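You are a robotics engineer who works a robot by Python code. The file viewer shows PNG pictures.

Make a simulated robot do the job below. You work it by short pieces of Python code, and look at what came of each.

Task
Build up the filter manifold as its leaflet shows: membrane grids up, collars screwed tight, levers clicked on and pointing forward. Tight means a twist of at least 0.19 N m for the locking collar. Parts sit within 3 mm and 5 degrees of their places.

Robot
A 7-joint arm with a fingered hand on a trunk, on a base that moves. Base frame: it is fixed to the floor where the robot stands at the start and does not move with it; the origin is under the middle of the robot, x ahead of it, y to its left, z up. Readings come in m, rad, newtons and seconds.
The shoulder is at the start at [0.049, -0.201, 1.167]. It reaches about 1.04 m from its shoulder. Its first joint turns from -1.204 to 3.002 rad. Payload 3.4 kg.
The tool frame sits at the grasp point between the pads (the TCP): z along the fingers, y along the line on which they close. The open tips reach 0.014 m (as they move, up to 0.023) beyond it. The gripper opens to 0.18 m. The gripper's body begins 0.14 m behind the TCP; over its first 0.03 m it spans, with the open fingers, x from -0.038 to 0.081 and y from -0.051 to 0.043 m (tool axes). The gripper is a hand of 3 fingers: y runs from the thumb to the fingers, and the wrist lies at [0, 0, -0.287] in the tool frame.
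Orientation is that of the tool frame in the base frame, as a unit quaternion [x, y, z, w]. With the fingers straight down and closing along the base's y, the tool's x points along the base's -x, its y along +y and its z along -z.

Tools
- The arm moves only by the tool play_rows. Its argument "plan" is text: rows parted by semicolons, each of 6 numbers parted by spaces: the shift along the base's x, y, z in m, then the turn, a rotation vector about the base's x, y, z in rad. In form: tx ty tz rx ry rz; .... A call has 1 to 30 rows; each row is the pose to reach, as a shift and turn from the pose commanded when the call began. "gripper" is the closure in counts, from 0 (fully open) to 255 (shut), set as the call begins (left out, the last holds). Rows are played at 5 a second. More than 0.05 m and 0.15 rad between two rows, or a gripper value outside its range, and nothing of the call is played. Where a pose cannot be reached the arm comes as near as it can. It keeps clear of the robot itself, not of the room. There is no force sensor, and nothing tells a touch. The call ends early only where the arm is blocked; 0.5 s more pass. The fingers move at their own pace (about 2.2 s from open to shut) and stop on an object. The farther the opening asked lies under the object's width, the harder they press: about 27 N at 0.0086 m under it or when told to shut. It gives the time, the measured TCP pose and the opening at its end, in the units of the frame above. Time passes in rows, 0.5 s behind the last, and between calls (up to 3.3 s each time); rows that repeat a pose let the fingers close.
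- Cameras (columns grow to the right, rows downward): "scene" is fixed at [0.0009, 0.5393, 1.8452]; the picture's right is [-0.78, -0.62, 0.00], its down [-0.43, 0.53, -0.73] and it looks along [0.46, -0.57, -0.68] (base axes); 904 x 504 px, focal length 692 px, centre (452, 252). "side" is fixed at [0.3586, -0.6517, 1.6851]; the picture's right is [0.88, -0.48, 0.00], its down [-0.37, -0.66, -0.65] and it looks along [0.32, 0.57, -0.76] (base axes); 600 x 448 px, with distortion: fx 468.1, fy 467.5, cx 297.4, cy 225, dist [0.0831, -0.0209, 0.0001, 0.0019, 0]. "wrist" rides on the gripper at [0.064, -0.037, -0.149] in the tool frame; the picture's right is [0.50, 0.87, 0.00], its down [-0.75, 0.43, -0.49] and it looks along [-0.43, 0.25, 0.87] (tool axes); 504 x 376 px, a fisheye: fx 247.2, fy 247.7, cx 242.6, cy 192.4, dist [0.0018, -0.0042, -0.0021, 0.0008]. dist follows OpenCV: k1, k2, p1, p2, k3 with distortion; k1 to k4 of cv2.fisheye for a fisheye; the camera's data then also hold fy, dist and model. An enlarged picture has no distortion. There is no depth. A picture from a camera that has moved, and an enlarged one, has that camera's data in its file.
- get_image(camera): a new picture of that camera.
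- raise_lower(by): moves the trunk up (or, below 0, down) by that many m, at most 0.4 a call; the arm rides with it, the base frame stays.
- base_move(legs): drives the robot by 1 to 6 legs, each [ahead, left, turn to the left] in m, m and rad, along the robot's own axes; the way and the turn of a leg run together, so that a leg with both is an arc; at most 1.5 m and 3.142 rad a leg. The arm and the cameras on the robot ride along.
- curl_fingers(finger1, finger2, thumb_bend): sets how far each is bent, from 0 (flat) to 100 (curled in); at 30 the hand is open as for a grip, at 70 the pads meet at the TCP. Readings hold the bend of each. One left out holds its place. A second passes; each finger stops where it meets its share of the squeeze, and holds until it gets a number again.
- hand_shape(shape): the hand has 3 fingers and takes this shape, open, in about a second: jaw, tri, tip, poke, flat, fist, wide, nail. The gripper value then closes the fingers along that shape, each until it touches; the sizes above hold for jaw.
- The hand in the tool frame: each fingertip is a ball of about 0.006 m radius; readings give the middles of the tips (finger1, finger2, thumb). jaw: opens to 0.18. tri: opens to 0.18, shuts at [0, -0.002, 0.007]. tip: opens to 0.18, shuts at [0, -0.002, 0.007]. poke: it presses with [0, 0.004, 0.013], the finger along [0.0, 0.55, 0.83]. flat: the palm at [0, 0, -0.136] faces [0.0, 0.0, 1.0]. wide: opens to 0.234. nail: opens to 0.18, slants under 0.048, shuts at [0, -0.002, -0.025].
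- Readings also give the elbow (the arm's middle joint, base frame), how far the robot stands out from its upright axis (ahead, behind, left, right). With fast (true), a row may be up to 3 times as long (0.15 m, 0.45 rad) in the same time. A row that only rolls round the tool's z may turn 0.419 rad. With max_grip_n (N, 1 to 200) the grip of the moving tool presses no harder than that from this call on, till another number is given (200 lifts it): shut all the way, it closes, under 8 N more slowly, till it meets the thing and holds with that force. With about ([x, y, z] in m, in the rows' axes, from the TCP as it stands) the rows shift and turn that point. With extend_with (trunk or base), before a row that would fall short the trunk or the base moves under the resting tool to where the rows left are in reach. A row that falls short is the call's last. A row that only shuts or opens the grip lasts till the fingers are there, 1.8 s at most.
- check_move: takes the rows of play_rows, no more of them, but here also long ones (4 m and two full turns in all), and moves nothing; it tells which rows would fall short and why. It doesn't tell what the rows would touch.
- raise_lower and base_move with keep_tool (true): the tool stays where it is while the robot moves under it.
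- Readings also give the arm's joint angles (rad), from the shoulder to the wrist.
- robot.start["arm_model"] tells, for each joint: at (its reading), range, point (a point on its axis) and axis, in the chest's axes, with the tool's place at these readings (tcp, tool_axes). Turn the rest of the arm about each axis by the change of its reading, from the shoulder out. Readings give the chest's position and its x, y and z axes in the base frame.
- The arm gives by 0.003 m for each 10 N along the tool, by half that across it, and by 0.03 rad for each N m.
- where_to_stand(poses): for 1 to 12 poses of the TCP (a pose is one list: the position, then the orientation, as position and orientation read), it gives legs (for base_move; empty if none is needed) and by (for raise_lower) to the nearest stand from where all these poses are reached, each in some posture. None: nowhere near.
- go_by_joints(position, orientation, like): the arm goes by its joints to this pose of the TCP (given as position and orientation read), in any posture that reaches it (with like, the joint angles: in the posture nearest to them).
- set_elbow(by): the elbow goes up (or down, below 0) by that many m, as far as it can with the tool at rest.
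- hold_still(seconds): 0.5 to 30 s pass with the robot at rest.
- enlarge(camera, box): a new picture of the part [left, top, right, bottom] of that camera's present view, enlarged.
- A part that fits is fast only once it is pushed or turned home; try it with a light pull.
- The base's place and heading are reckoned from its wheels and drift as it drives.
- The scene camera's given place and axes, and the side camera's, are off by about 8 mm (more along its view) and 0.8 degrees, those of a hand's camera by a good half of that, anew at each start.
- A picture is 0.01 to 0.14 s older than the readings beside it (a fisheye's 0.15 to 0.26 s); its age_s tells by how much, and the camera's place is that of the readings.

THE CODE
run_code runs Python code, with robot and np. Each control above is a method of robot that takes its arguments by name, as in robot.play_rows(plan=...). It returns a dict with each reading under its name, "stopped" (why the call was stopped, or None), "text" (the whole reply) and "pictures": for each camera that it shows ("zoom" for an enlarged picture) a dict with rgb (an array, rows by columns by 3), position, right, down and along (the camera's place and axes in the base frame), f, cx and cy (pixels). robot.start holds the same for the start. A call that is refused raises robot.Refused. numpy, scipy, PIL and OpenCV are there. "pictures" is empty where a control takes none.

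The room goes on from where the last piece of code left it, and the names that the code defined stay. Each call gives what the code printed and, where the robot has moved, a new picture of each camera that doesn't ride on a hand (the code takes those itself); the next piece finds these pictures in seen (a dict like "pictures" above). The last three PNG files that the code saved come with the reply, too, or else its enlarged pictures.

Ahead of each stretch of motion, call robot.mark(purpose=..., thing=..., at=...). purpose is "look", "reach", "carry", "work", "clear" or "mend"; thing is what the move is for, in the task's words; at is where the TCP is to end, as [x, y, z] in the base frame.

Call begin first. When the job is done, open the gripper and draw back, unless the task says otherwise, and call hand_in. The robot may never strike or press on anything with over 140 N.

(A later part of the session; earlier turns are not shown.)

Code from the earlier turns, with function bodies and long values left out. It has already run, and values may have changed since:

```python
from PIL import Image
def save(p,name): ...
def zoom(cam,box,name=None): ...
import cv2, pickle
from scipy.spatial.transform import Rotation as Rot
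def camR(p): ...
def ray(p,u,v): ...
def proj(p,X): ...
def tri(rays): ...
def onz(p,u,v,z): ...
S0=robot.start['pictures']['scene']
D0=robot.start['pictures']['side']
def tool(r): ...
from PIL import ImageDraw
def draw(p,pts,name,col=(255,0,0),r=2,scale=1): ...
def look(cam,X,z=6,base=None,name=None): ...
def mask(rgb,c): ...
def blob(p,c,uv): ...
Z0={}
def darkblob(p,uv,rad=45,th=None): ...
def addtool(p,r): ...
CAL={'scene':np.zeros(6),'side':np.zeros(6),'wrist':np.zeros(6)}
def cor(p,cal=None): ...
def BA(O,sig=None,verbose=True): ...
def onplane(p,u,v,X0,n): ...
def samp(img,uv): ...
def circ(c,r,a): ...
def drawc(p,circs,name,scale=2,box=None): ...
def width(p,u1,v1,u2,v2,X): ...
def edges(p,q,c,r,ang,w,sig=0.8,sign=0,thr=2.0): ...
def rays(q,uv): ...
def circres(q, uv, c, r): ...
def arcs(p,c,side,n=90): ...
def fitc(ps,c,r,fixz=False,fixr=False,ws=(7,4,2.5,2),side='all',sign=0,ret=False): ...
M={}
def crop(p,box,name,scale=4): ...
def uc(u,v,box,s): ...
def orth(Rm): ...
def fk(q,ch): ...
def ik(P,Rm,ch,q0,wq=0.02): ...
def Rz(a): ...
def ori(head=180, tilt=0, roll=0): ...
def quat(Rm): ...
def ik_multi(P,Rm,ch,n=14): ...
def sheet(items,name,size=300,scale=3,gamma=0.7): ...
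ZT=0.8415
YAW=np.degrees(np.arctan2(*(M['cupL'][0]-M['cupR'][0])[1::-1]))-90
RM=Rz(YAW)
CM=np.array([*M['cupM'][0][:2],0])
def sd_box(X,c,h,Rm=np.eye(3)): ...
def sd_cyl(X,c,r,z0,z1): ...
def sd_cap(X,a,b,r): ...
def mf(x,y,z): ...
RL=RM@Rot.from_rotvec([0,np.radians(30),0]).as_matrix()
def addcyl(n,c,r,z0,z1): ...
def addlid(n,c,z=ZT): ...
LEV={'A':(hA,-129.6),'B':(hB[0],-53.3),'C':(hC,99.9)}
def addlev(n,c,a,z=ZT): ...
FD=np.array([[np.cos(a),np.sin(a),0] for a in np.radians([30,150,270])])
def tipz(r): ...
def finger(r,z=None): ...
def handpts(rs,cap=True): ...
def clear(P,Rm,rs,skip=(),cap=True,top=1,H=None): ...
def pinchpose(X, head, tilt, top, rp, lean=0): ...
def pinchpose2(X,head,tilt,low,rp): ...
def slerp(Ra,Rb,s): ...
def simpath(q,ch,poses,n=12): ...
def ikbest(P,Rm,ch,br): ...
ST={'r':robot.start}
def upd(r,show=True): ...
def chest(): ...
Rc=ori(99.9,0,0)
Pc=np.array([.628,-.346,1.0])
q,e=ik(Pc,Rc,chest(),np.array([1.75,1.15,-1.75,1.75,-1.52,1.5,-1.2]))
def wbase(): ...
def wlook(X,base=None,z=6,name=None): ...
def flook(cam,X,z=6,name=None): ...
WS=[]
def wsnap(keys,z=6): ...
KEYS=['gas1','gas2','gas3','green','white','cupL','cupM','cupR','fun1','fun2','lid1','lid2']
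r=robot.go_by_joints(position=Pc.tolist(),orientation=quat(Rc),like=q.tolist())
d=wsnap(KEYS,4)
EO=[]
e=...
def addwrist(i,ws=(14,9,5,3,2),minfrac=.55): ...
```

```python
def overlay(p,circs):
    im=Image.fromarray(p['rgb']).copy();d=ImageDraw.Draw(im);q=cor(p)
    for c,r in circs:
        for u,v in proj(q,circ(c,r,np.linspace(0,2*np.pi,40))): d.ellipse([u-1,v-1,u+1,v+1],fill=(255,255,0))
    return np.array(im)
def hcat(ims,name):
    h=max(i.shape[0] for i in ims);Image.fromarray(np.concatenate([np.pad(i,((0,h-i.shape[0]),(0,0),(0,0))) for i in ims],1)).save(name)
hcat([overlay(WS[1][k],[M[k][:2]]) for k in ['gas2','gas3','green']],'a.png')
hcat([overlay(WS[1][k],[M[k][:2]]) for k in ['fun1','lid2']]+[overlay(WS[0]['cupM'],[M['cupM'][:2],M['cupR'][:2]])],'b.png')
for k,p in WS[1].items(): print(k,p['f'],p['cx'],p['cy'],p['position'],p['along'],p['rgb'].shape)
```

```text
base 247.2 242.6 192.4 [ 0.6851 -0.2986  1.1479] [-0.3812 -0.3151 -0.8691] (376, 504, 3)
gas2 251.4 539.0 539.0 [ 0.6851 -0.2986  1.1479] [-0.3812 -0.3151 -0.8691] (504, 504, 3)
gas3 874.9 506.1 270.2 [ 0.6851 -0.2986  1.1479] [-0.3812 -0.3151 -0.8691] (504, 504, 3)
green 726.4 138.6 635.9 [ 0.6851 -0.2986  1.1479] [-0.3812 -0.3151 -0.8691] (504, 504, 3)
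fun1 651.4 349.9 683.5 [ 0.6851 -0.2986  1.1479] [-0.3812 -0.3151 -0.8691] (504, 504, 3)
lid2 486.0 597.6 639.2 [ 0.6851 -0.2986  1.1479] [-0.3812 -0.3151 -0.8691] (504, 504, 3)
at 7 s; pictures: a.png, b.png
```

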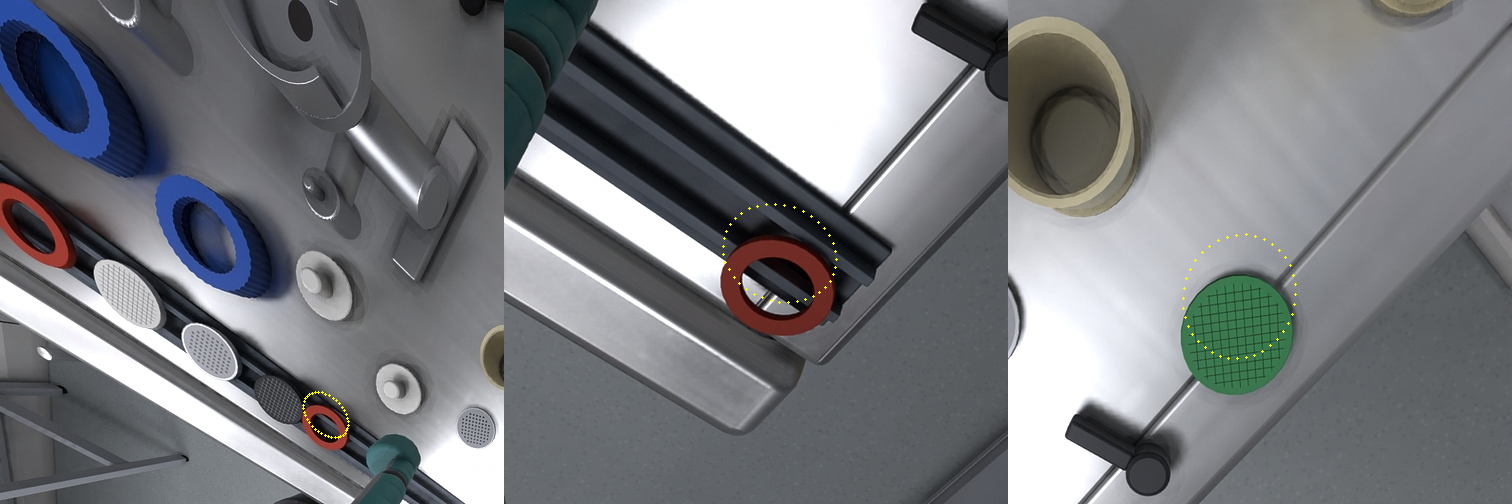

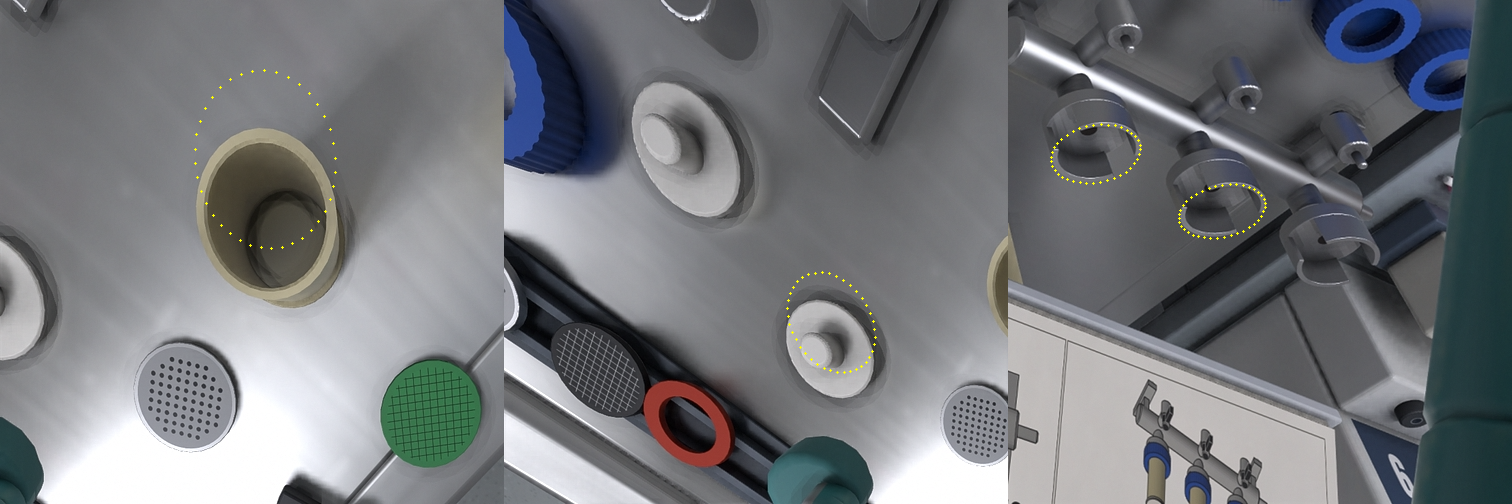

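```python
from scipy.sparse import lil_matrix
def gradmag(p):
    g=cv2.GaussianBlur(p['rgb'].astype(np.float32),(0,0),1.5)
    gx=cv2.Sobel(g,cv2.CV_32F,1,0);gy=cv2.Sobel(g,cv2.CV_32F,0,1);return gx,gy
def coarse(p,c,r,span=.018,step=.0006):
    q=cor(p);gx,gy=gradmag(p);a=np.linspace(0,2*np.pi,48,endpoint=False);best=(-1,None)
    g=np.arange(-span,span+1e-9,step);D=np.array([[x,y,0] for x in g for y in g])
    C=circ(c,r,a);C2=circ(c,r,a+1e-3)
    uv=proj(q,(C[None]+D[:,None]).reshape(-1,3)).reshape(len(D),-1,2);t=proj(q,C2)-proj(q,C);t/=np.linalg.norm(t,axis=1)[:,None]
    s=np.linalg.norm(samp(gx,uv)*t[None,:,1,None]-samp(gy,uv)*t[None,:,0,None],axis=2)
    sc=np.sqrt(s).mean(1);return c+D[np.argmax(sc)]
EO=[e for e in EO if e[3] is None]
def addwrist(i,span=.018,minfrac=.8,off=(0,0,0),skip=()):
    d=WS[i]
    for k,p in d.items():
        if k=='base' or k in skip or k not in M: continue
        c=coarse(p,M[k][0]+off,M[k][1],span,min(.0006,span/15))
        c,r_,E=fitc([p],c,M[k][1],fixz=True,fixr=True,ws=(4,3),ret=True)
        c2,r2,E=fitc([p],c,M[k][1],fixr=True,ws=(2.5,2),ret=True)
        n=len(E[0][1]) if E else 0
        print(i,k,np.round((c-M[k][0])*1000,1),np.round((c2-M[k][0])*1000,1),n)
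        if n>=90*(minfrac if not k.startswith('cup') else .6) and np.linalg.norm(c2-c)<.012: EO.append((k,p,E[0][1],i))
addwrist(0,.004,off=(-.003,-.0015,0),skip=('gas1','fun2','cupL','cupM','cupR'));addwrist(1,.008,off=(-.01,-.003,0))
def EBA(verbose=True):
    keys=sorted(set(e[0] for e in EO));ids=sorted(set(e[3] for e in EO if e[3] is not None));nk=len(keys)
    x0=np.concatenate([CAL['scene'],CAL['side'],CAL['wrist']]+[np.r_[M[k][0],M[k][1]] for k in keys]+[np.zeros(6*len(ids))])
    pri=np.array([.007]*3+[.009]*3+[.007]*3+[.009]*3+[.004]*3+[.005]*3);pp=np.tile([.0003]*3+[.001]*3,len(ids))
    def un(x): return {'scene':x[:6],'side':x[6:12],'wrist':x[12:18]},x[18:18+4*nk].reshape(-1,4),x[18+4*nk:].reshape(-1,6)
    sub=[e[2][::2] for e in EO]
    def res(x):
        cal,C,N=un(x);r=[x[:18]/pri,N.ravel()/pp]
        for (k,p,_,i),e in zip(EO,sub):
            cc=cal if i is None else {'wrist':cal['wrist']+N[ids.index(i)]}
            c=C[keys.index(k)];r.append(circres(cor(p,cc),e,c[:3],c[3])/0.8)
        return np.concatenate(r)
    n=len(res(x0));J=lil_matrix((n,len(x0)));J[np.arange(18),np.arange(18)]=1
    for j in range(6*len(ids)): J[18+j,18+4*nk+j]=1
    o=18+6*len(ids)
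    for (k,p,_,i),e in zip(EO,sub):
        b={'scene':0,'side':6,'wrist':12}[p['cam']];J[o:o+len(e),b:b+6]=1;j=18+4*keys.index(k);J[o:o+len(e),j:j+4]=1
        if i is not None: j=18+4*nk+6*ids.index(i);J[o:o+len(e),j:j+6]=1
        o+=len(e)
    from scipy.optimize._numdiff import approx_derivative,group_columns
    Js=J.tocsr();gr=group_columns(Js);x=x0.copy()
    for it in range(8):
        r=res(x);Jm=approx_derivative(res,x,method='2-point',abs_step=1e-7,sparsity=(Js,gr)).toarray()
        w=np.ones(n);o=18+6*len(ids)
        if it>2: w[o:]=1/(1+r[o:]**2)
        H=Jm.T@(Jm*w[:,None]);x=x-np.linalg.solve(H,Jm.T@(w*r))
    cal,C,N=un(x);sd=np.sqrt(np.diag(np.linalg.inv(H)))
    if verbose:
        print({k:np.round(v*1000,1).tolist() for k,v in cal.items()},'sd',np.round(sd[12:22]*1000,2));print('pose noise',np.round(N*1000,2))
        r=res(x);print('rms px',np.sqrt(np.mean(r[o:]**2))*.8)
        for k,c in zip(keys,C): print(k,c,np.round((c[:3]-M[k][0])*1000,1))
    return cal,dict(zip(keys,C))
cal,CC=EBA()
```

```text
0 gas2 [-3.1 -1.3  0. ] [-3.1 -1.1 -0.2] 90
0 gas3 [-3.8 -1.4  0. ] [-4.1 -2.1  1.7] 81
0 green [-2.7 -2.   0. ] [-5.  -3.6  4. ] 77
0 white [-2.4 -1.1  0. ] [-2.6 -1.7  0.5] 84
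0 fun1 [-2.3 -1.4  0. ] [-3.5 -2.4  1.6] 87
0 lid1 [-2.5 -1.5  0. ] [-2.7 -1.9  0.5] 84
0 lid2 [-3.  -1.5  0. ] [-2.9 -1.4 -0.1] 90
1 gas2 [-13.   -2.1   0. ] [-8.9 -6.1  7.3] 88
1 gas3 [-13.3  -7.3   0. ] [-10.2  -6.4   5.2] 84
1 green [-10.5  -8.7   0. ] [-10.5  -7.8   3.7] 70
1 fun1 [-10.4  -9.7   0. ] [-10.5  -9.9   0.9] 33
1 lid2 [-11.8  -3.7   0. ] [-9.4 -6.7  7. ] 84
{'scene': [5.5, -4.5, 10.6, 0.7, -18.9, -10.5], 'side': [-1.7, -2.7, 2.6, 0.1, 6.8, 0.8], 'wrist': [-4.0, -2.7, -3.1, 4.1, -8.4, -2.5]} sd [0.75 1.83 2.74 1.4  1.97 2.94 1.78 1.75 3.49 0.09]
pose noise [[-0.    0.07 -0.13  0.03 -0.19  0.01]
 [-0.02 -0.08  0.11  0.13 -0.15 -0.11]]
rms px 0.2134963677506738
cupL [0.735  0.0785 0.9525 0.0253] [ -8.5 -10.5   9.3]
cupM [ 0.7318 -0.0209  0.9524  0.0253] [-8.8 -9.3  9.1]
cupR [ 0.7286 -0.1204  0.9524  0.0253] [-9.1 -8.2  8.9]
fun1 [ 0.6885 -0.2626  0.9336  0.0189] [-8.9 -6.3  8.9]
fun2 [ 0.7983 -0.3085  0.9335  0.0189] [-10.7  -6.2   9.1]
gas1 [0.5255 0.0664 0.8683 0.021 ] [-6.  -9.2 10.5]
gas2 [ 0.5228 -0.1453  0.8681  0.021 ] [-6.6 -6.8  9.8]
gas3 [ 0.5007 -0.336   0.868   0.021 ] [-6.9 -4.5  9.4]
green [ 0.6789 -0.3448  0.856   0.0211] [-9.3 -5.1  9.9]
lid1 [ 0.6314 -0.1077  0.8621  0.0212] [-7.9 -7.7 10.1]
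lid2 [ 0.6015 -0.1863  0.8621  0.0213] [-7.8 -6.7  9.9]
white [0.5237 0.0097 0.8683 0.021 ] [-6.1 -8.5 10.3]
at 7 s; pictures: none, as the robot has not moved
```

```python
def applycal(cal,CC):
    global ZT,YAW,RM,CM,RL
    ks=list(CC);A=np.array([M[k][0] for k in ks]);B=np.array([CC[k][:3] for k in ks])
    a,b=A.mean(0),B.mean(0);Rr=Rot.align_vectors(B-b,A-a)[0].as_matrix();s=np.sqrt(((B-b)**2).sum()/((A-a)**2).sum())
    T=lambda X:s*(np.array(X)-a)@Rr.T+b
    dy=np.degrees(np.arctan2(Rr[1,0],Rr[0,0]))
    for k in M: M[k]=(T(M[k][0]),M[k][1]*s)
    for k in ks: M[k]=(CC[k][:3].copy(),CC[k][3])
    for k in LEV: LEV[k]=(T(LEV[k][0]),LEV[k][1]+dy)
    ZT=T([.70,-.2,ZT])[2];CAL.update(cal);print('scale',s,'rot',np.degrees(Rot.from_matrix(Rr).as_rotvec()),'ZT',ZT)
applycal(cal,CC)
def tipsW(r=None):
    r=r or ST['r'];P,Rm=tool(r);return np.array(r['fingertips'])@Rm.T+P
def drawballs(p,T,rad=.006,col=(255,255,0)):
    im=Image.fromarray(p['rgb']).copy();d=ImageDraw.Draw(im);q=cor(p)
    for t in T:
        v=t-q['position'];v/=np.linalg.norm(v);e1=np.cross(v,[.3,.2,1]);e1/=np.linalg.norm(e1);e2=np.cross(v,e1)
        a=np.linspace(0,2*np.pi,24)
        for u,w in proj(q,t+rad*(np.outer(np.cos(a),e1)+np.outer(np.sin(a),e2))): d.ellipse([u-1,w-1,u+1,w+1],fill=col)
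    return np.array(im)
T=tipsW();b=wbase();WT=[wlook(t,b,7) for t in T]
hcat([drawballs(p,T) for p in WT],'a.png')
HS1=flook('scene',T.mean(0)+[0,0,.02]);HD1=flook('side',T.mean(0)+[0,0,.02],z=3.5);R1=ST['r']
Image.fromarray(drawballs(HS1,T)).save('b.png');Image.fromarray(drawballs(HD1,T)).save('c.png')
```

```text
scale 0.9882910287090602 rot [ 0.1133 -0.0222 -0.208 ] ZT 0.8515518094137684
at 7 s; pictures: a.png, b.png, c.png
```

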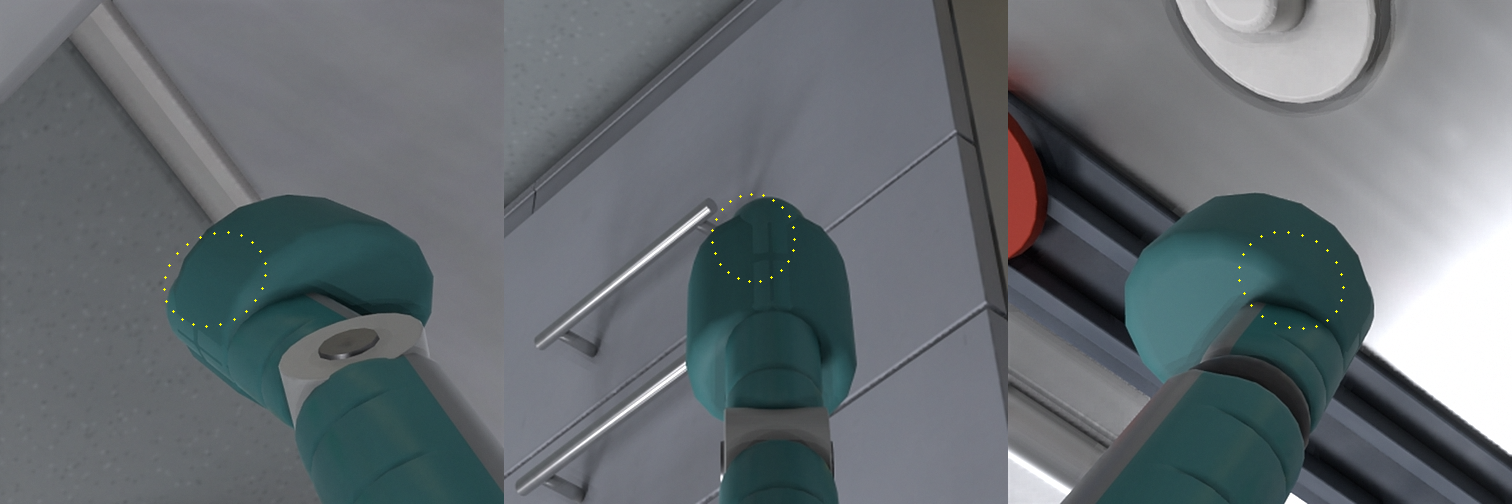

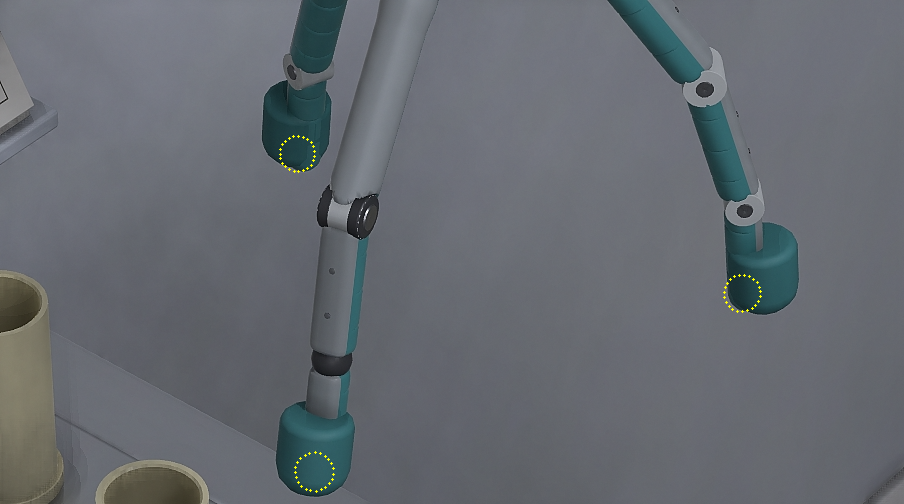

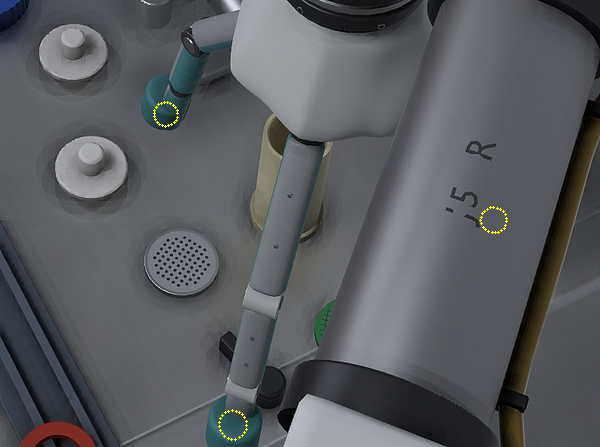

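```python
PO=[(WT[1],T[1],(266.5,240.),2.,1),(HS1,T[1],(744.,294.),1.5,None),(HS1,T[0],(297.,154.),2.,None)]  # known 3D points
import inspect
def EBA(verbose=True):
    keys=sorted(set(e[0] for e in EO));ids=sorted(set(e[3] for e in EO if e[3] is not None));nk=len(keys)
    x0=np.concatenate([CAL['scene'],CAL['side'],CAL['wrist']]+[np.r_[M[k][0],M[k][1]] for k in keys]+[np.zeros(6*len(ids))])
    pri=np.array([.007]*3+[.009]*3+[.007]*3+[.009]*3+[.004]*3+[.005]*3);pp=np.tile([.0003]*3+[.001]*3,len(ids))
    def un(x): return {'scene':x[:6],'side':x[6:12],'wrist':x[12:18]},x[18:18+4*nk].reshape(-1,4),x[18+4*nk:].reshape(-1,6)
    sub=[e[2][::3] for e in EO]
    def res(x):
        cal,C,N=un(x);r=[x[:18]/pri,N.ravel()/pp]
        for p,X,uv,s,_ in PO: r.append((proj(cor(p,cal),X)[0]-uv)/s)
        for (k,p,_,i),e in zip(EO,sub):
            cc=cal if i is None else {'wrist':cal['wrist']+N[ids.index(i)]}
            c=C[keys.index(k)];r.append(circres(cor(p,cc),e,c[:3],c[3])/0.8)
        return np.concatenate(r)
    n=len(res(x0));J=lil_matrix((n,len(x0)));J[np.arange(18),np.arange(18)]=1
    for j in range(6*len(ids)): J[18+j,18+4*nk+j]=1
    o=18+6*len(ids);o1=o
    for p,*_ in PO: b={'scene':0,'side':6,'wrist':12}[p['cam']];J[o:o+2,b:b+6]=1;o+=2
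    o0=o
    for (k,p,_,i),e in zip(EO,sub):
        b={'scene':0,'side':6,'wrist':12}[p['cam']];J[o:o+len(e),b:b+6]=1;j=18+4*keys.index(k);J[o:o+len(e),j:j+4]=1
        if i is not None: j=18+4*nk+6*ids.index(i);J[o:o+len(e),j:j+6]=1
        o+=len(e)
    from scipy.optimize._numdiff import approx_derivative,group_columns
    Js=J.tocsr();gr=group_columns(Js);x=x0.copy()
    for it in range(7):
        r=res(x);Jm=approx_derivative(res,x,method='2-point',abs_step=1e-7,sparsity=(Js,gr)).toarray()
        w=np.ones(n)
        if it>2: w[o0:]=1/(1+r[o0:]**2)
        H=Jm.T@(Jm*w[:,None]);x=x-np.linalg.solve(H,Jm.T@(w*r))
    cal,C,N=un(x);sd=np.sqrt(np.diag(np.linalg.inv(H)))
    if verbose:
        print({k:np.round(v*1000,1).tolist() for k,v in cal.items()},'sd',np.round(sd[12:22]*1000,2));print('pose noise',np.round(N*1000,2))
        r=res(x);print('rms px',np.sqrt(np.mean(r[o0:]**2))*.8,'pts',np.round(r[o1:o0],1))
        for k,c in zip(keys,C): print(k,c,np.round((c[:3]-M[k][0])*1000,1))
    return cal,dict(zip(keys,C))
cal,CC=EBA();applycal(cal,CC);print(LEV)
def rows(wps,v=.04,w=.12,vend=.004,blend=0.03,hold=0,acc=.012,P0=None,R0_=None):
    # wps: list of (P,R); smooth path with eased start and end
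    P0=ST['cP'] if P0 is None else P0;Rc=ST['cR'] if R0_ is None else R0_
    Ps=[P0]+[np.array(p,float) for p,_ in wps];Rs=[Rc]+[r for _,r in wps]
    k=v/w;seg=[max(np.linalg.norm(Ps[i+1]-Ps[i]),k*np.linalg.norm(Rot.from_matrix(Rs[i+1]@Rs[i].T).as_rotvec()),1e-6) for i in range(len(wps))]
    S=np.r_[0,np.cumsum(seg)];L=S[-1]
    def raw(s):
        i=min(np.searchsorted(S,s,side='right')-1,len(seg)-1);f=(s-S[i])/seg[i];return Ps[i]+(Ps[i+1]-Ps[i])*f,slerp(Rs[i],Rs[i+1],f)
    def at(s):
        for i in range(1,len(S)-1):
            b=min(blend,seg[i-1]/2,seg[i]/2)
            if b>0 and abs(s-S[i])<b:
                f=(s-S[i]+b)/(2*b);(pa,ra),(pb,rb)=raw(S[i]-b*(1-f)),raw(S[i]+b*f);return pa+(pb-pa)*f,slerp(ra,rb,f)
        return raw(s)
    n=1
    while True:
        st=np.array([min(v,acc*(i+1),vend+acc*(n-1-i)*.7) for i in range(n)])
        if st.sum()>=L: break
        n+=1
    ss=np.cumsum(st)*L/st.sum();ss[-1]=L
    out=[at(min(s,L)) for s in ss]
    return out+[out[-1]]*hold
def plantext(poses,P0=None,Rc=None):
    P0=ST['cP'] if P0 is None else P0;Rc=ST['cR'] if Rc is None else Rc
    out=[];prev=np.zeros(3)
    for p,r in poses:
        rv=Rot.from_matrix(r@Rc.T).as_rotvec()
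        out.append(' '.join('%.5f'%x for x in np.r_[p-P0,rv]))
    return '; '.join(out)
def play(poses,gripper=None,show=True,**kw):
    while poses:
        chunk,poses=poses[:30],poses[30:]
        a=dict(plan=plantext(chunk),**kw)
        if gripper is not None: a['gripper']=int(round(gripper))
        r=robot.play_rows(**a);ST['cP'],ST['cR']=chunk[-1];upd(r,show);gripper=None
        if r['stopped']: print('STOPPED',r['text']);return r
        extra=[l for l in r['text'].split('\n') if not l.split(':')[0] in r]
        if extra: print(extra)
    return r
def move(wps,gripper=None,show=True,pk={},**kw): return play(rows(wps,**kw),gripper,show,**pk)
c,a=LEV['C'];Rc=ori(a,0,0)
r=move([([c[0],c[1],ZT+.06],Rc)],gripper=255*(1-.082/.18));print(r['text'])
d=wsnap(KEYS,4);print(d.keys());save(d['base'],'a.png')
```

```text
{'scene': [3.7, -6.5, 8.2, 2.4, -20.0, -10.5], 'side': [-0.3, -2.6, 1.5, -0.2, 8.0, -1.1], 'wrist': [-5.6, -2.6, -3.2, 2.7, -9.4, -4.6]} sd [0.61 0.56 0.79 1.46 1.8  2.72 1.63 1.32 0.69 0.08]
pose noise [[ 0.43  0.12 -0.08  0.35 -1.27  0.56]
 [ 0.56  0.04 -0.03  0.25 -1.61  0.1 ]]
rms px 0.20913487369020034 pts [-3.3 -0.6 -1.  -0.9  0.6 -0.4]
cupL [0.7358 0.0793 0.9522 0.0253] [ 0.7  0.7 -0.3]
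cupM [ 0.7325 -0.0204  0.952   0.0253] [ 0.6  0.5 -0.4]
cupR [ 0.7292 -0.12    0.9518  0.0253] [ 0.6  0.4 -0.5]
fun1 [ 0.6889 -0.2625  0.9329  0.0189] [ 0.4  0.1 -0.6]
fun2 [ 0.7988 -0.3086  0.9326  0.0189] [ 0.5 -0.1 -0.8]
gas1 [0.5257 0.0674 0.8682 0.0211] [ 0.2  1.  -0.1]
gas2 [ 0.5228 -0.1448  0.8678  0.0211] [ 0.   0.6 -0.4]
gas3 [ 0.5005 -0.3358  0.8675  0.021 ] [-0.2  0.2 -0.5]
green [ 0.679  -0.3447  0.8552  0.0211] [ 0.1  0.1 -0.8]
lid1 [ 0.6317 -0.1072  0.8616  0.0213] [ 0.2  0.6 -0.5]
lid2 [ 0.6016 -0.1859  0.8616  0.0213] [ 0.1  0.4 -0.5]
white [0.5238 0.0106 0.8682 0.0211] [ 0.1  0.9 -0.2]
scale 1.0019417667454498 rot [ 0.0644  0.0922 -0.0467] ZT 0.8508260320041591
{'A': (array([ 0.8794, -0.2419,  0.8669]), np.float64(-129.85466332592284)), 'B': (array([ 0.8233, -0.1262,  0.8673]), np.float64(-53.55466332592285)), 'C': (array([ 0.6193, -0.3506,  0.8669]), np.float64(99.64533667407714))}
t 8.4 stop None P [ 0.6193 -0.3508  0.9108] open 0.0695 bend [56.0, 56.0, 54.0] q [1.77, 1.14, -1.62, 1.82, -1.52, 1.61, -1.07] | err mm [-0.  -0.2 -0. ] deg [-0.03  0.34  0.11]
t: 8.4
position: [0.6193, -0.3508, 0.9108]
orientation: [0.996, 0.085, -0.003, 0.0]
opening: 0.0695
shape: jaw
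bend: [56.0, 56.0, 54.0]
fingertips: [[0.0325, 0.0189, 0.006], [-0.0338, 0.0192, 0.0062], [0.0, -0.0422, 0.007]]
joint angles: [1.773, 1.145, -1.62, 1.815, -1.52, 1.611, -1.072]
elbow: [0.3585, -0.5903, 1.1863]
joints allow a turn about the tool's z of: [4.014, -1.92]
trunk travel left (down, up): [-0.275, 0.267]
robot x, y, heading: [0.1246, -0.0561, 0.003]
stands out: [0.585, 0.286, 0.265, 0.617]
chest position: [0.1552, -0.0602, 1.1702]
chest axes: [[0.9952, 0.0015, -0.0975], [-0.001, 1.0, 0.0053], [0.0975, -0.0051, 0.9952]]
dict_keys(['base', 'gas2', 'gas3', 'green', 'lid2'])
at 9 s; pictures: scene, side, a.png
```

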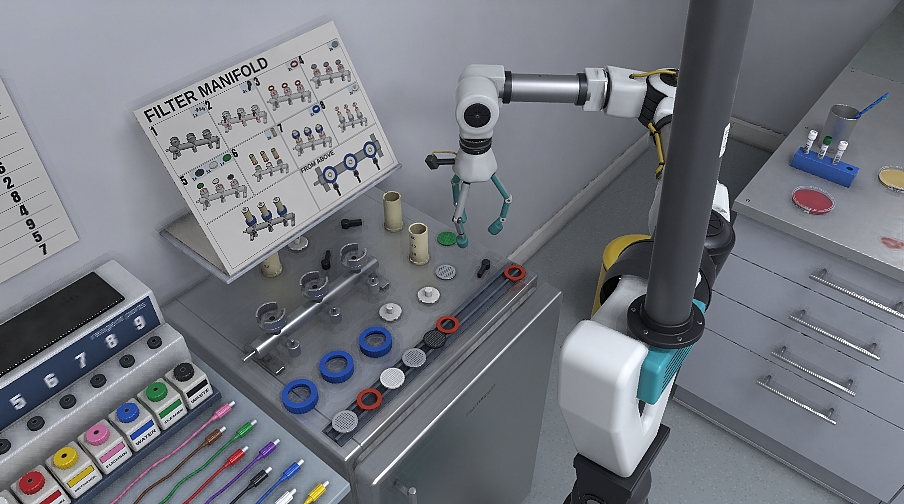

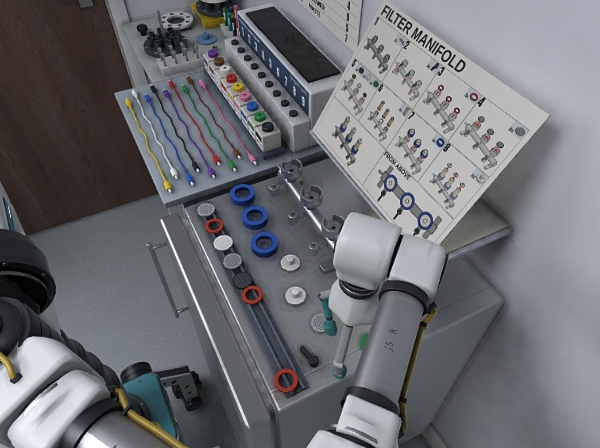

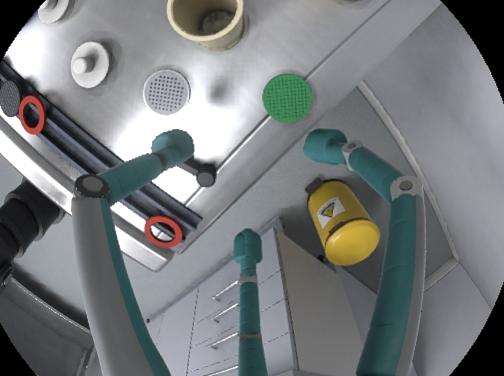

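```python
T=tipsW();R2=ST['r']
HS2=flook('scene',ST['P']+[0,0,.07],z=3.5);Image.fromarray(drawballs(HS2,T)).save('a.png')
Sn=robot.get_image(camera='scene')['pictures']['scene']
df=np.abs(Sn['rgb'].astype(int)-S0['rgb'].astype(int)).max(2);Image.fromarray(np.clip(df*3,0,255).astype(np.uint8)).crop((130,150,600,480)).resize((940,660)).save('b.png')
Xc=onz(cor(S0),486,262,ZT+.016);print(Xc)
LS=flook('scene',Xc);LD=flook('side',Xc);LW=wlook(Xc,z=6)
hcat([LS['rgb'][:,200:700],LD['rgb'][:,50:550],LW['rgb']],'c.png')
```

```text
[ 0.5633 -0.3252  0.8668]
at 9 s; pictures: a.png, b.png, c.png
```

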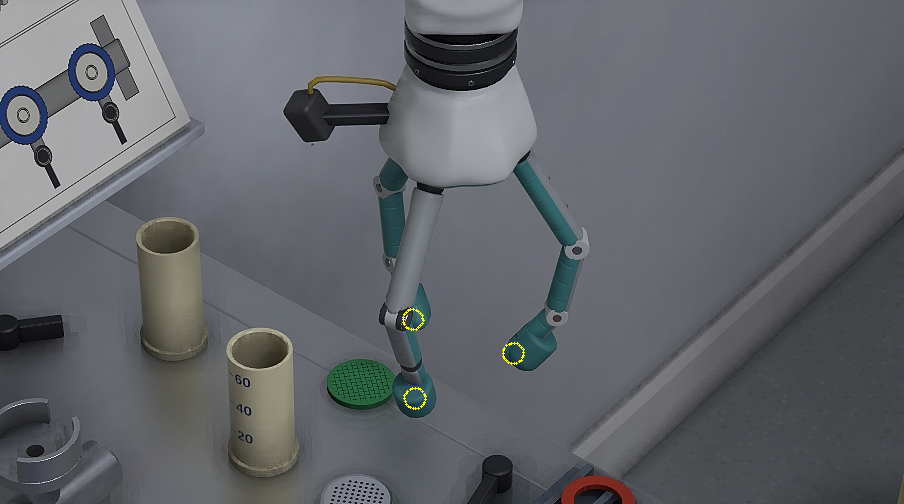

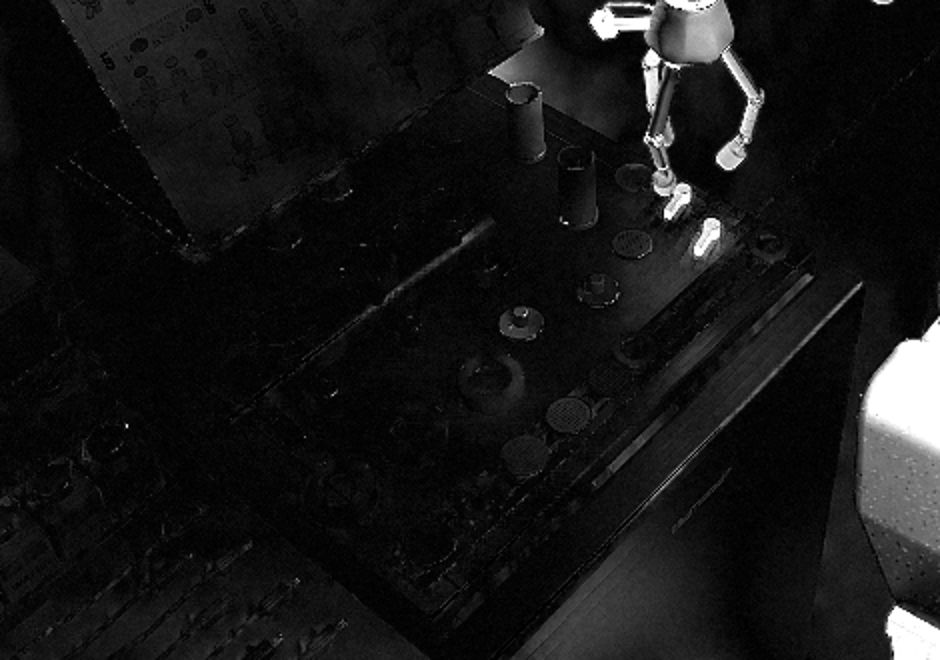

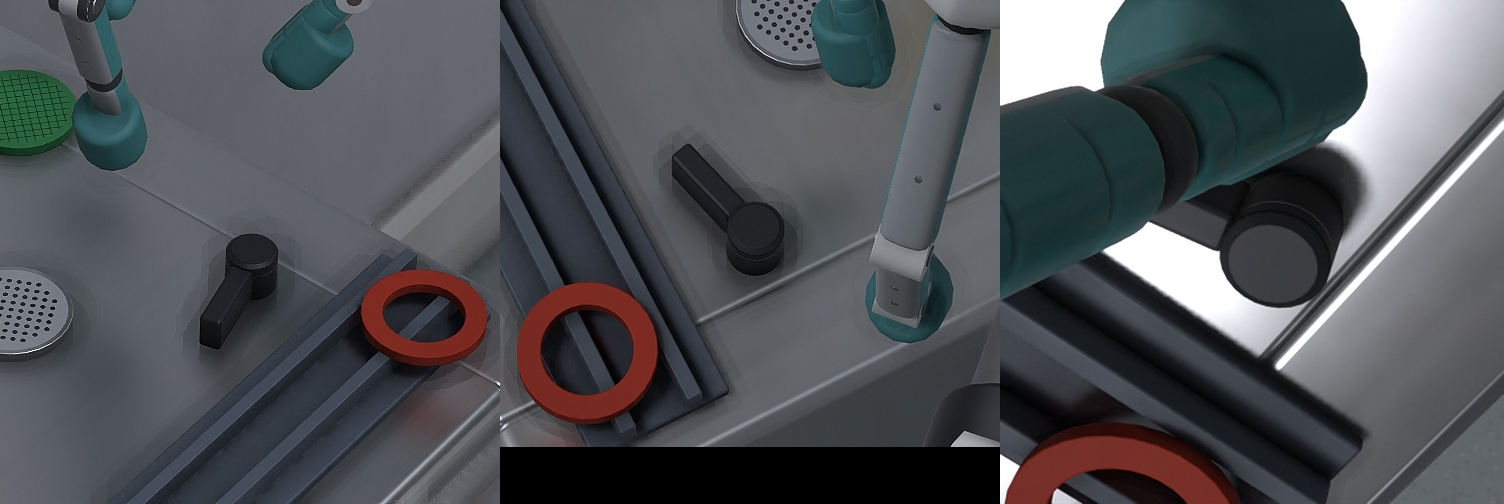

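```python
def fplane(p,r,i,uvs):
    P,Rm=tool(r);er=Rm@FD[i];ez=Rm[:,2];en=np.cross(er,ez)
    if (np.array(p['position'])-P)@en<0: en=-en
    for n,uv,off in uvs:
        X=onplane(cor(p),*uv,P+en*off,en)-P; print('  ',n,round(X@er,4),round(X@ez,4))
fplane(HS1,R1,1,[('pip',(705,89),.008),('dip',(745,211),.007),('capout',(798,262),0),('capbot',(765,314),0)])
fplane(HS2,R2,1,[('base',(523,157),0),('pip',(577,250),.008),('dip',(557,318),.007),('caplow',(531,370),0),('capout',(556,345),0),('palm',(537,130),0),('camout',(284,108),0),('camlow',(312,142),0),('camtop',(310,89),0),('flat',(380,130),0)])
addwrist(2,.004)
cal,CC=EBA();applycal(cal,CC)
h=tri([ray(cor(LS),200+252,248),ray(cor(LD),50+254,228),ray(cor(LW),273,262)]);e=tri([ray(cor(LS),200+210,319),ray(cor(LD),50+181,150)]);print(h,e,np.degrees(np.arctan2(*(e[0]-h[0])[1::-1])))
print(fitc([LS,LD,LW],h[0]-[0,0,.0015],.0087,ws=(4,3,2)))
```

```text
pip 0.0773 -0.0809
   dip 0.0932 -0.032
   capout 0.1132 -0.0053
   capbot 0.1039 0.0161
   base 0.0385 -0.1364
   pip 0.0708 -0.0766
   dip 0.0622 -0.026
   caplow 0.0498 0.0198
   capout 0.0636 0.0007
   palm 0.0454 -0.1543
   camout -0.0916 -0.1727
   camlow -0.077 -0.1498
   camtop -0.0775 -0.1846
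   flat -0.04 -0.1567
2 gas2 [-0.2 -1.4  0. ] [-1.3 -0.1 -1.5] 86
2 gas3 [-0.8 -0.7  0. ] [-1.9 -0.9 -1.3] 88
2 green [-1.4 -1.5  0. ] [-1.4 -1.6 -0.3] 68
2 lid2 [-0.8 -1.2  0. ] [-1.3 -0.6 -1.2] 87
{'scene': [2.8, -5.7, 5.0, 2.1, -20.6, -10.0], 'side': [-0.9, -3.0, -0.2, -0.1, 7.8, -0.9], 'wrist': [-5.5, -3.1, -4.2, 3.3, -8.9, -3.9]} sd [0.58 0.46 0.62 1.24 1.7  2.66 1.56 1.13 0.62 0.07]
pose noise [[ 0.48  0.14 -0.08  0.22 -1.44  0.13]
 [ 0.5   0.24  0.32  1.23 -1.88 -0.02]
 [ 0.1  -0.28 -0.32 -0.98  0.22  0.65]]
rms px 0.21755960407119362 pts [-3.6 -0.4 -1.6 -0.8  0.7 -0.3]
cupL [0.7358 0.0803 0.9519 0.0254] [ 0.   1.1 -0.3]
cupM [ 0.7325 -0.0196  0.9518  0.0254] [ 0.   0.8 -0.2]
cupR [ 0.7293 -0.1195  0.9517  0.0254] [ 0.   0.6 -0.2]
fun1 [ 0.6889 -0.2623  0.9328  0.0189] [-0.   0.2 -0.1]
fun2 [ 0.799  -0.3085  0.9325  0.0189] [ 0.2  0.2 -0.1]
gas1 [0.5252 0.0683 0.8678 0.0211] [-0.4  0.9 -0.4]
gas2 [ 0.5225 -0.1443  0.8674  0.0211] [-0.4  0.4 -0.3]
gas3 [ 0.5001 -0.3358  0.8673  0.0211] [-0.5 -0.  -0.2]
green [ 0.6789 -0.3447  0.855   0.0212] [-0.1  0.  -0.2]
lid1 [ 0.6315 -0.1066  0.8613  0.0213] [-0.2  0.6 -0.3]
lid2 [ 0.6014 -0.1855  0.8613  0.0213] [-0.2  0.4 -0.3]
white [0.5234 0.0114 0.8678 0.0211] [-0.4  0.8 -0.4]
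scale 1.0022764292627113 rot [-0.0366  0.0081  0.0036] ZT 0.8505026750566853
(array([ 0.5635, -0.3265,  0.8671]), [np.float64(0.0004427555579876243), np.float64(0.00028126356638914226), np.float64(0.0002323181971890845)]) (array([ 0.5566, -0.2919,  0.8644]), [np.float64(6.414190171793636e-05), np.float64(6.41419017178207e-05)]) 101.13757953791043
(array([ 0.5638, -0.3261,  0.8659]), np.float64(0.008791988407331594), 0.34, 0.75)
at 9 s; pictures: none, as the robot has not moved
```

```python
LEV['C']=(np.array([.5637,-.3262,.867]),101.1)
r=robot.get_image(camera='wrist');print(r.keys(),r['text'])
def bend(r): return 30+(0.096-r)/0.002233
def radii(r=None):
    f=np.array((r or ST['r'])['fingertips']);return (f*FD).sum(1),f[:,2]
def curl(r1=None,r2=None,rt=None):
    a={k:round(float(bend(v)),1) for k,v in (('finger1',r1),('finger2',r2),('thumb_bend',rt)) if v is not None}
    r=upd(robot.curl_fingers(**a));print(a,radii());return r
robot.mark(purpose='reach',thing='lever',at=[.564,-.326,.866])
r=curl(.022,.022,.048);print(r['text'])
```

```text
dict_keys(['stopped', 'text', 'taken', 'pictures']) taken
t 9.6 stop None P [ 0.6194 -0.3508  0.911 ] open 0.049 bend [63.0, 63.0, 51.0] q [1.77, 1.14, -1.62, 1.82, -1.52, 1.61, -1.07] | err mm [ 0.1 -0.2  0.2] deg [-0.03  0.34  0.11]
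{'finger1': 63.1, 'finger2': 63.1, 'thumb_bend': 51.5} (array([0.023 , 0.0225, 0.0492]), array([0.0071, 0.0066, 0.0067]))
t: 9.6
position: [0.6194, -0.3508, 0.911]
orientation: [0.996, 0.085, -0.003, 0.0]
opening: 0.049
shape: fingers
bend: [63.0, 63.0, 51.0]
fingertips: [[0.0201, 0.0112, 0.0071], [-0.0195, 0.0113, 0.0066], [-0.0002, -0.0492, 0.0067]]
joint angles: [1.773, 1.145, -1.62, 1.815, -1.52, 1.611, -1.072]
elbow: [0.3585, -0.5903, 1.1863]
trunk travel left (down, up): [-0.275, 0.267]
robot x, y, heading: [0.1246, -0.0561, 0.003]
stands out: [0.585, 0.286, 0.265, 0.617]
chest position: [0.1552, -0.0602, 1.1702]
chest axes: [[0.9952, 0.0016, -0.0975], [-0.001, 1.0, 0.0053], [0.0975, -0.0051, 0.9952]]
at 10 s; pictures: scene, side
```

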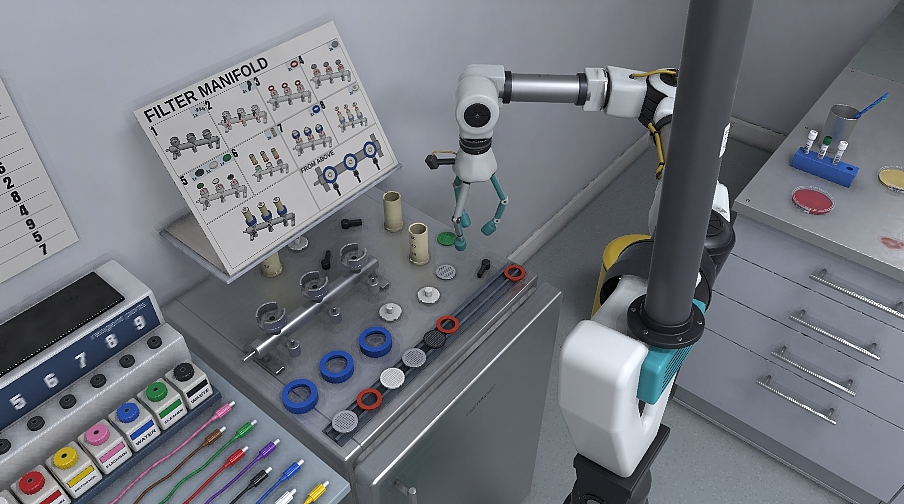

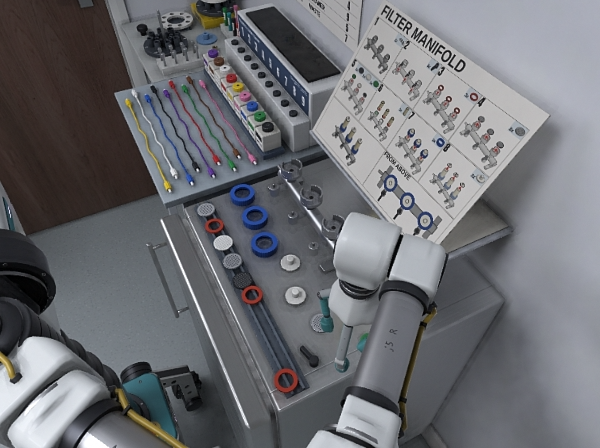

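```python
HS3=flook('scene',ST['P']+[0,0,.04],z=5);R3=ST['r'];Image.fromarray(drawballs(HS3,tipsW())).save('a.png')
c,a=LEV['C'];Rc=ori(a,0,0)
r=move([([c[0],c[1],ZT+.055],Rc),([c[0],c[1],ZT+.025],Rc)],blend=.02);print(radii())
def views(X,name,zw=6,T=True,side=True):
    ps=[flook('scene',X),flook('side',X),wlook(X,z=zw)]
    ims=[drawballs(p,tipsW()) if T else p['rgb'] for p in ps]
    hcat([ims[0][:,200:700]]+([ims[1][:,50:550]] if side else [])+[ims[2]],name);return ps
V=views(c,'b.png',4)
```

```text
t 11.4 stop None P [ 0.5635 -0.3266  0.8748] open 0.0484 bend [63.0, 63.0, 51.0] q [1.77, 1.2, -1.69, 2.02, -1.55, 1.54, -0.95] | err mm [-0.2 -0.4 -0.7] deg [-0.13  0.1  -0.32]
(array([0.023 , 0.0225, 0.0492]), array([0.0071, 0.0066, 0.0067]))
at 11 s; pictures: scene, side, a.png, b.png
```

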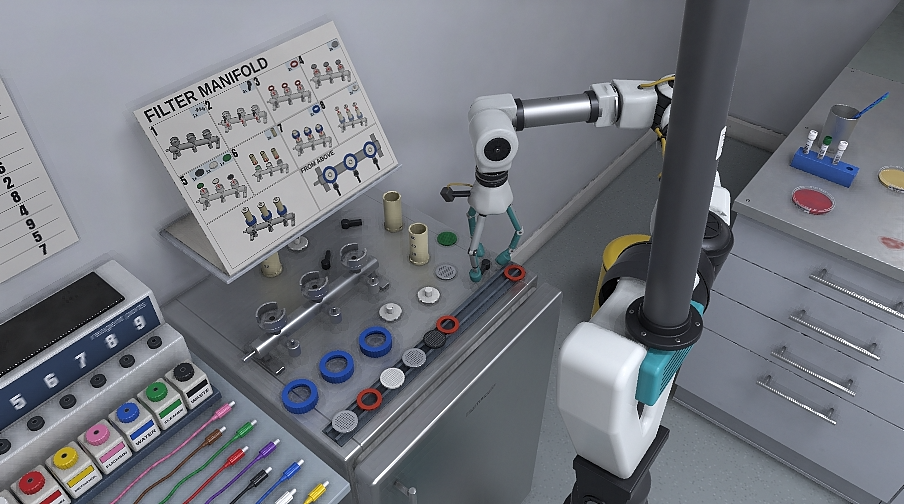

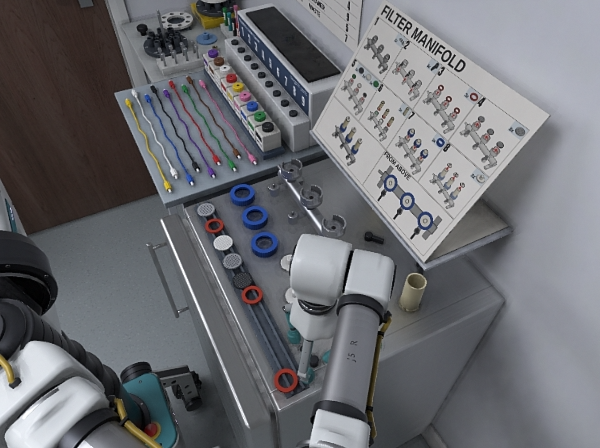

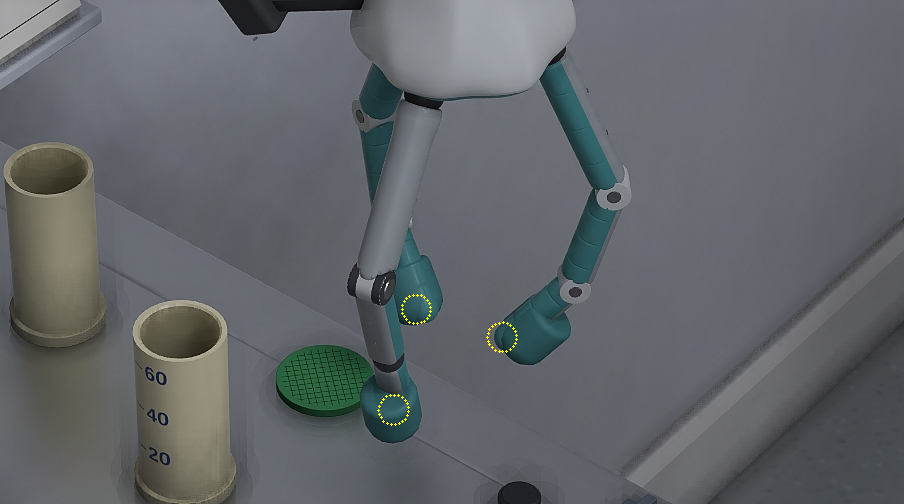

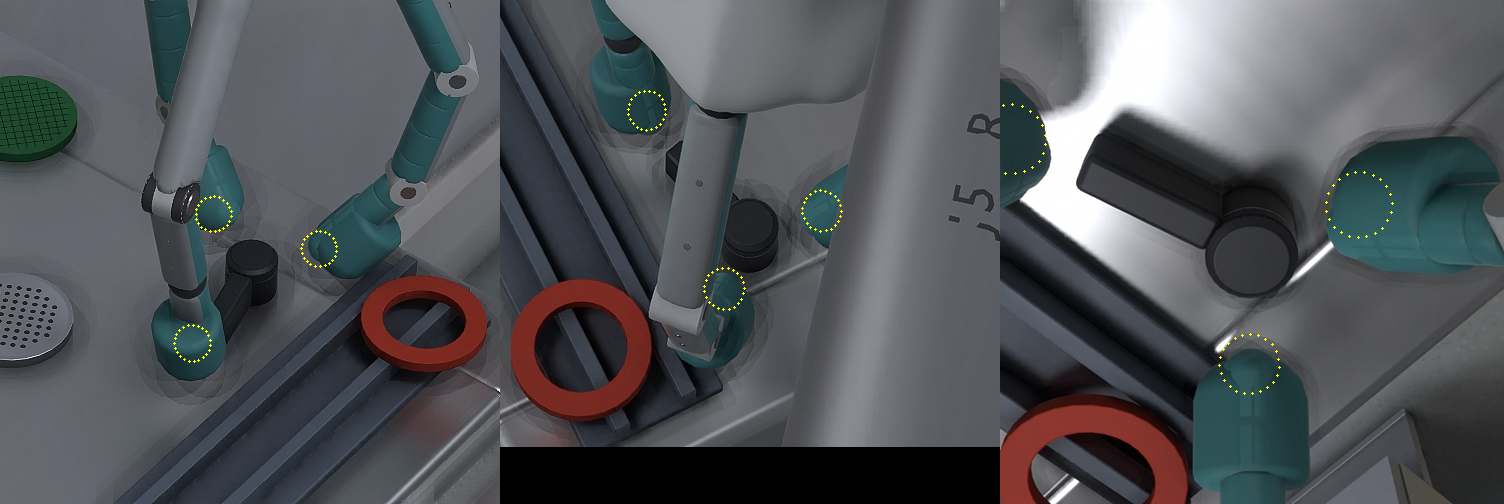

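```python
r=move([([c[0],c[1],ZT+.0178],Rc)],v=.003,vend=.002,acc=.003);print(radii())
V=views(c,'b.png',4)
```

```text
t 12.4 stop None P [ 0.5636 -0.3266  0.8672] open 0.0484 bend [63.0, 63.0, 51.0] q [1.76, 1.2, -1.69, 2.02, -1.56, 1.53, -0.95] | err mm [-0.1 -0.4 -1.1] deg [-0.13  0.1  -0.32]
(array([0.023 , 0.0225, 0.0492]), array([0.0071, 0.0066, 0.0067]))
at 12 s; pictures: scene, side, b.png
```

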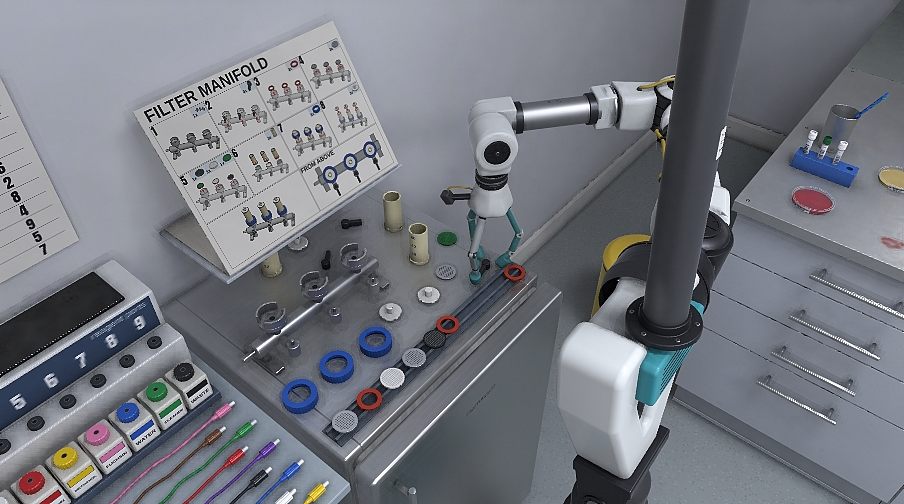

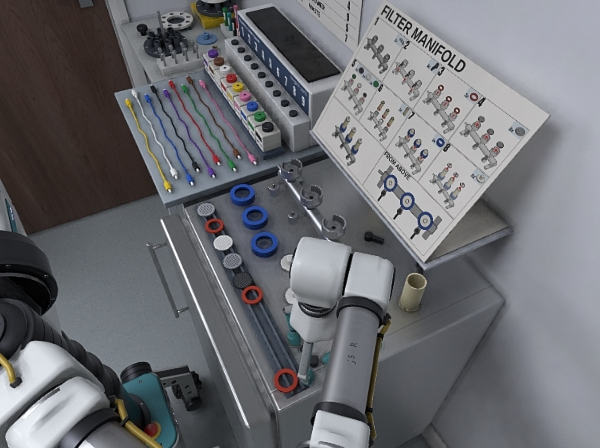

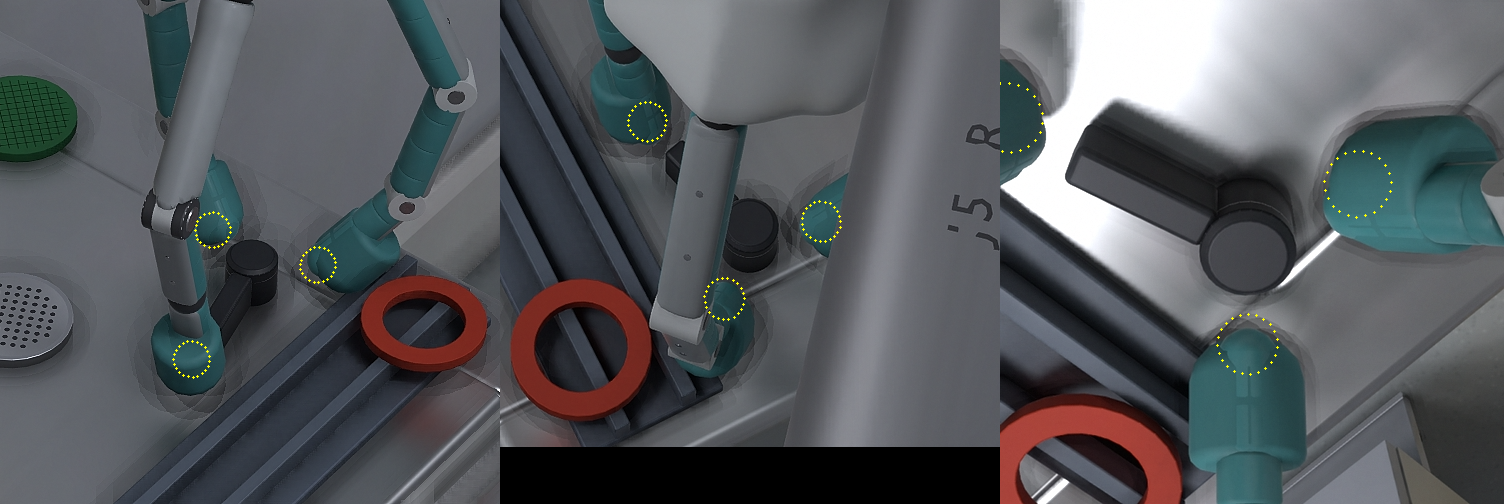

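```python
r=curl(.009,.009,.0365);print(r['text'])
V=views(c,'b.png',4)
```

```text
t 13.6 stop None P [ 0.5637 -0.3264  0.8669] open 0.0316 bend [67.0, 67.0, 56.0] q [1.76, 1.2, -1.69, 2.02, -1.56, 1.53, -0.95] | err mm [ 0.  -0.2 -1.4] deg [-0.13  0.1  -0.32]
{'finger1': 69.0, 'finger2': 69.0, 'thumb_bend': 56.6} (array([0.0129, 0.0122, 0.0395]), array([0.0091, 0.0098, 0.0069]))
t: 13.6
position: [0.5637, -0.3264, 0.8669]
orientation: [0.996, 0.094, -0.001, 0.001]
opening: 0.0316
shape: fingers
bend: [67.0, 67.0, 56.0]
fingertips: [[0.011, 0.0068, 0.0091], [-0.0108, 0.0057, 0.0098], [-0.0002, -0.0395, 0.0069]]
joint angles: [1.761, 1.199, -1.693, 2.016, -1.56, 1.527, -0.946]
elbow: [0.3442, -0.6027, 1.1738]
trunk travel left (down, up): [-0.275, 0.267]
robot x, y, heading: [0.1246, -0.0561, 0.003]
stands out: [0.538, 0.286, 0.265, 0.629]
chest position: [0.1574, -0.0599, 1.1652]
chest axes: [[0.9948, 0.0016, -0.1015], [-0.0011, 1.0, 0.0051], [0.1016, -0.005, 0.9948]]
at 14 s; pictures: scene, side, b.png
```

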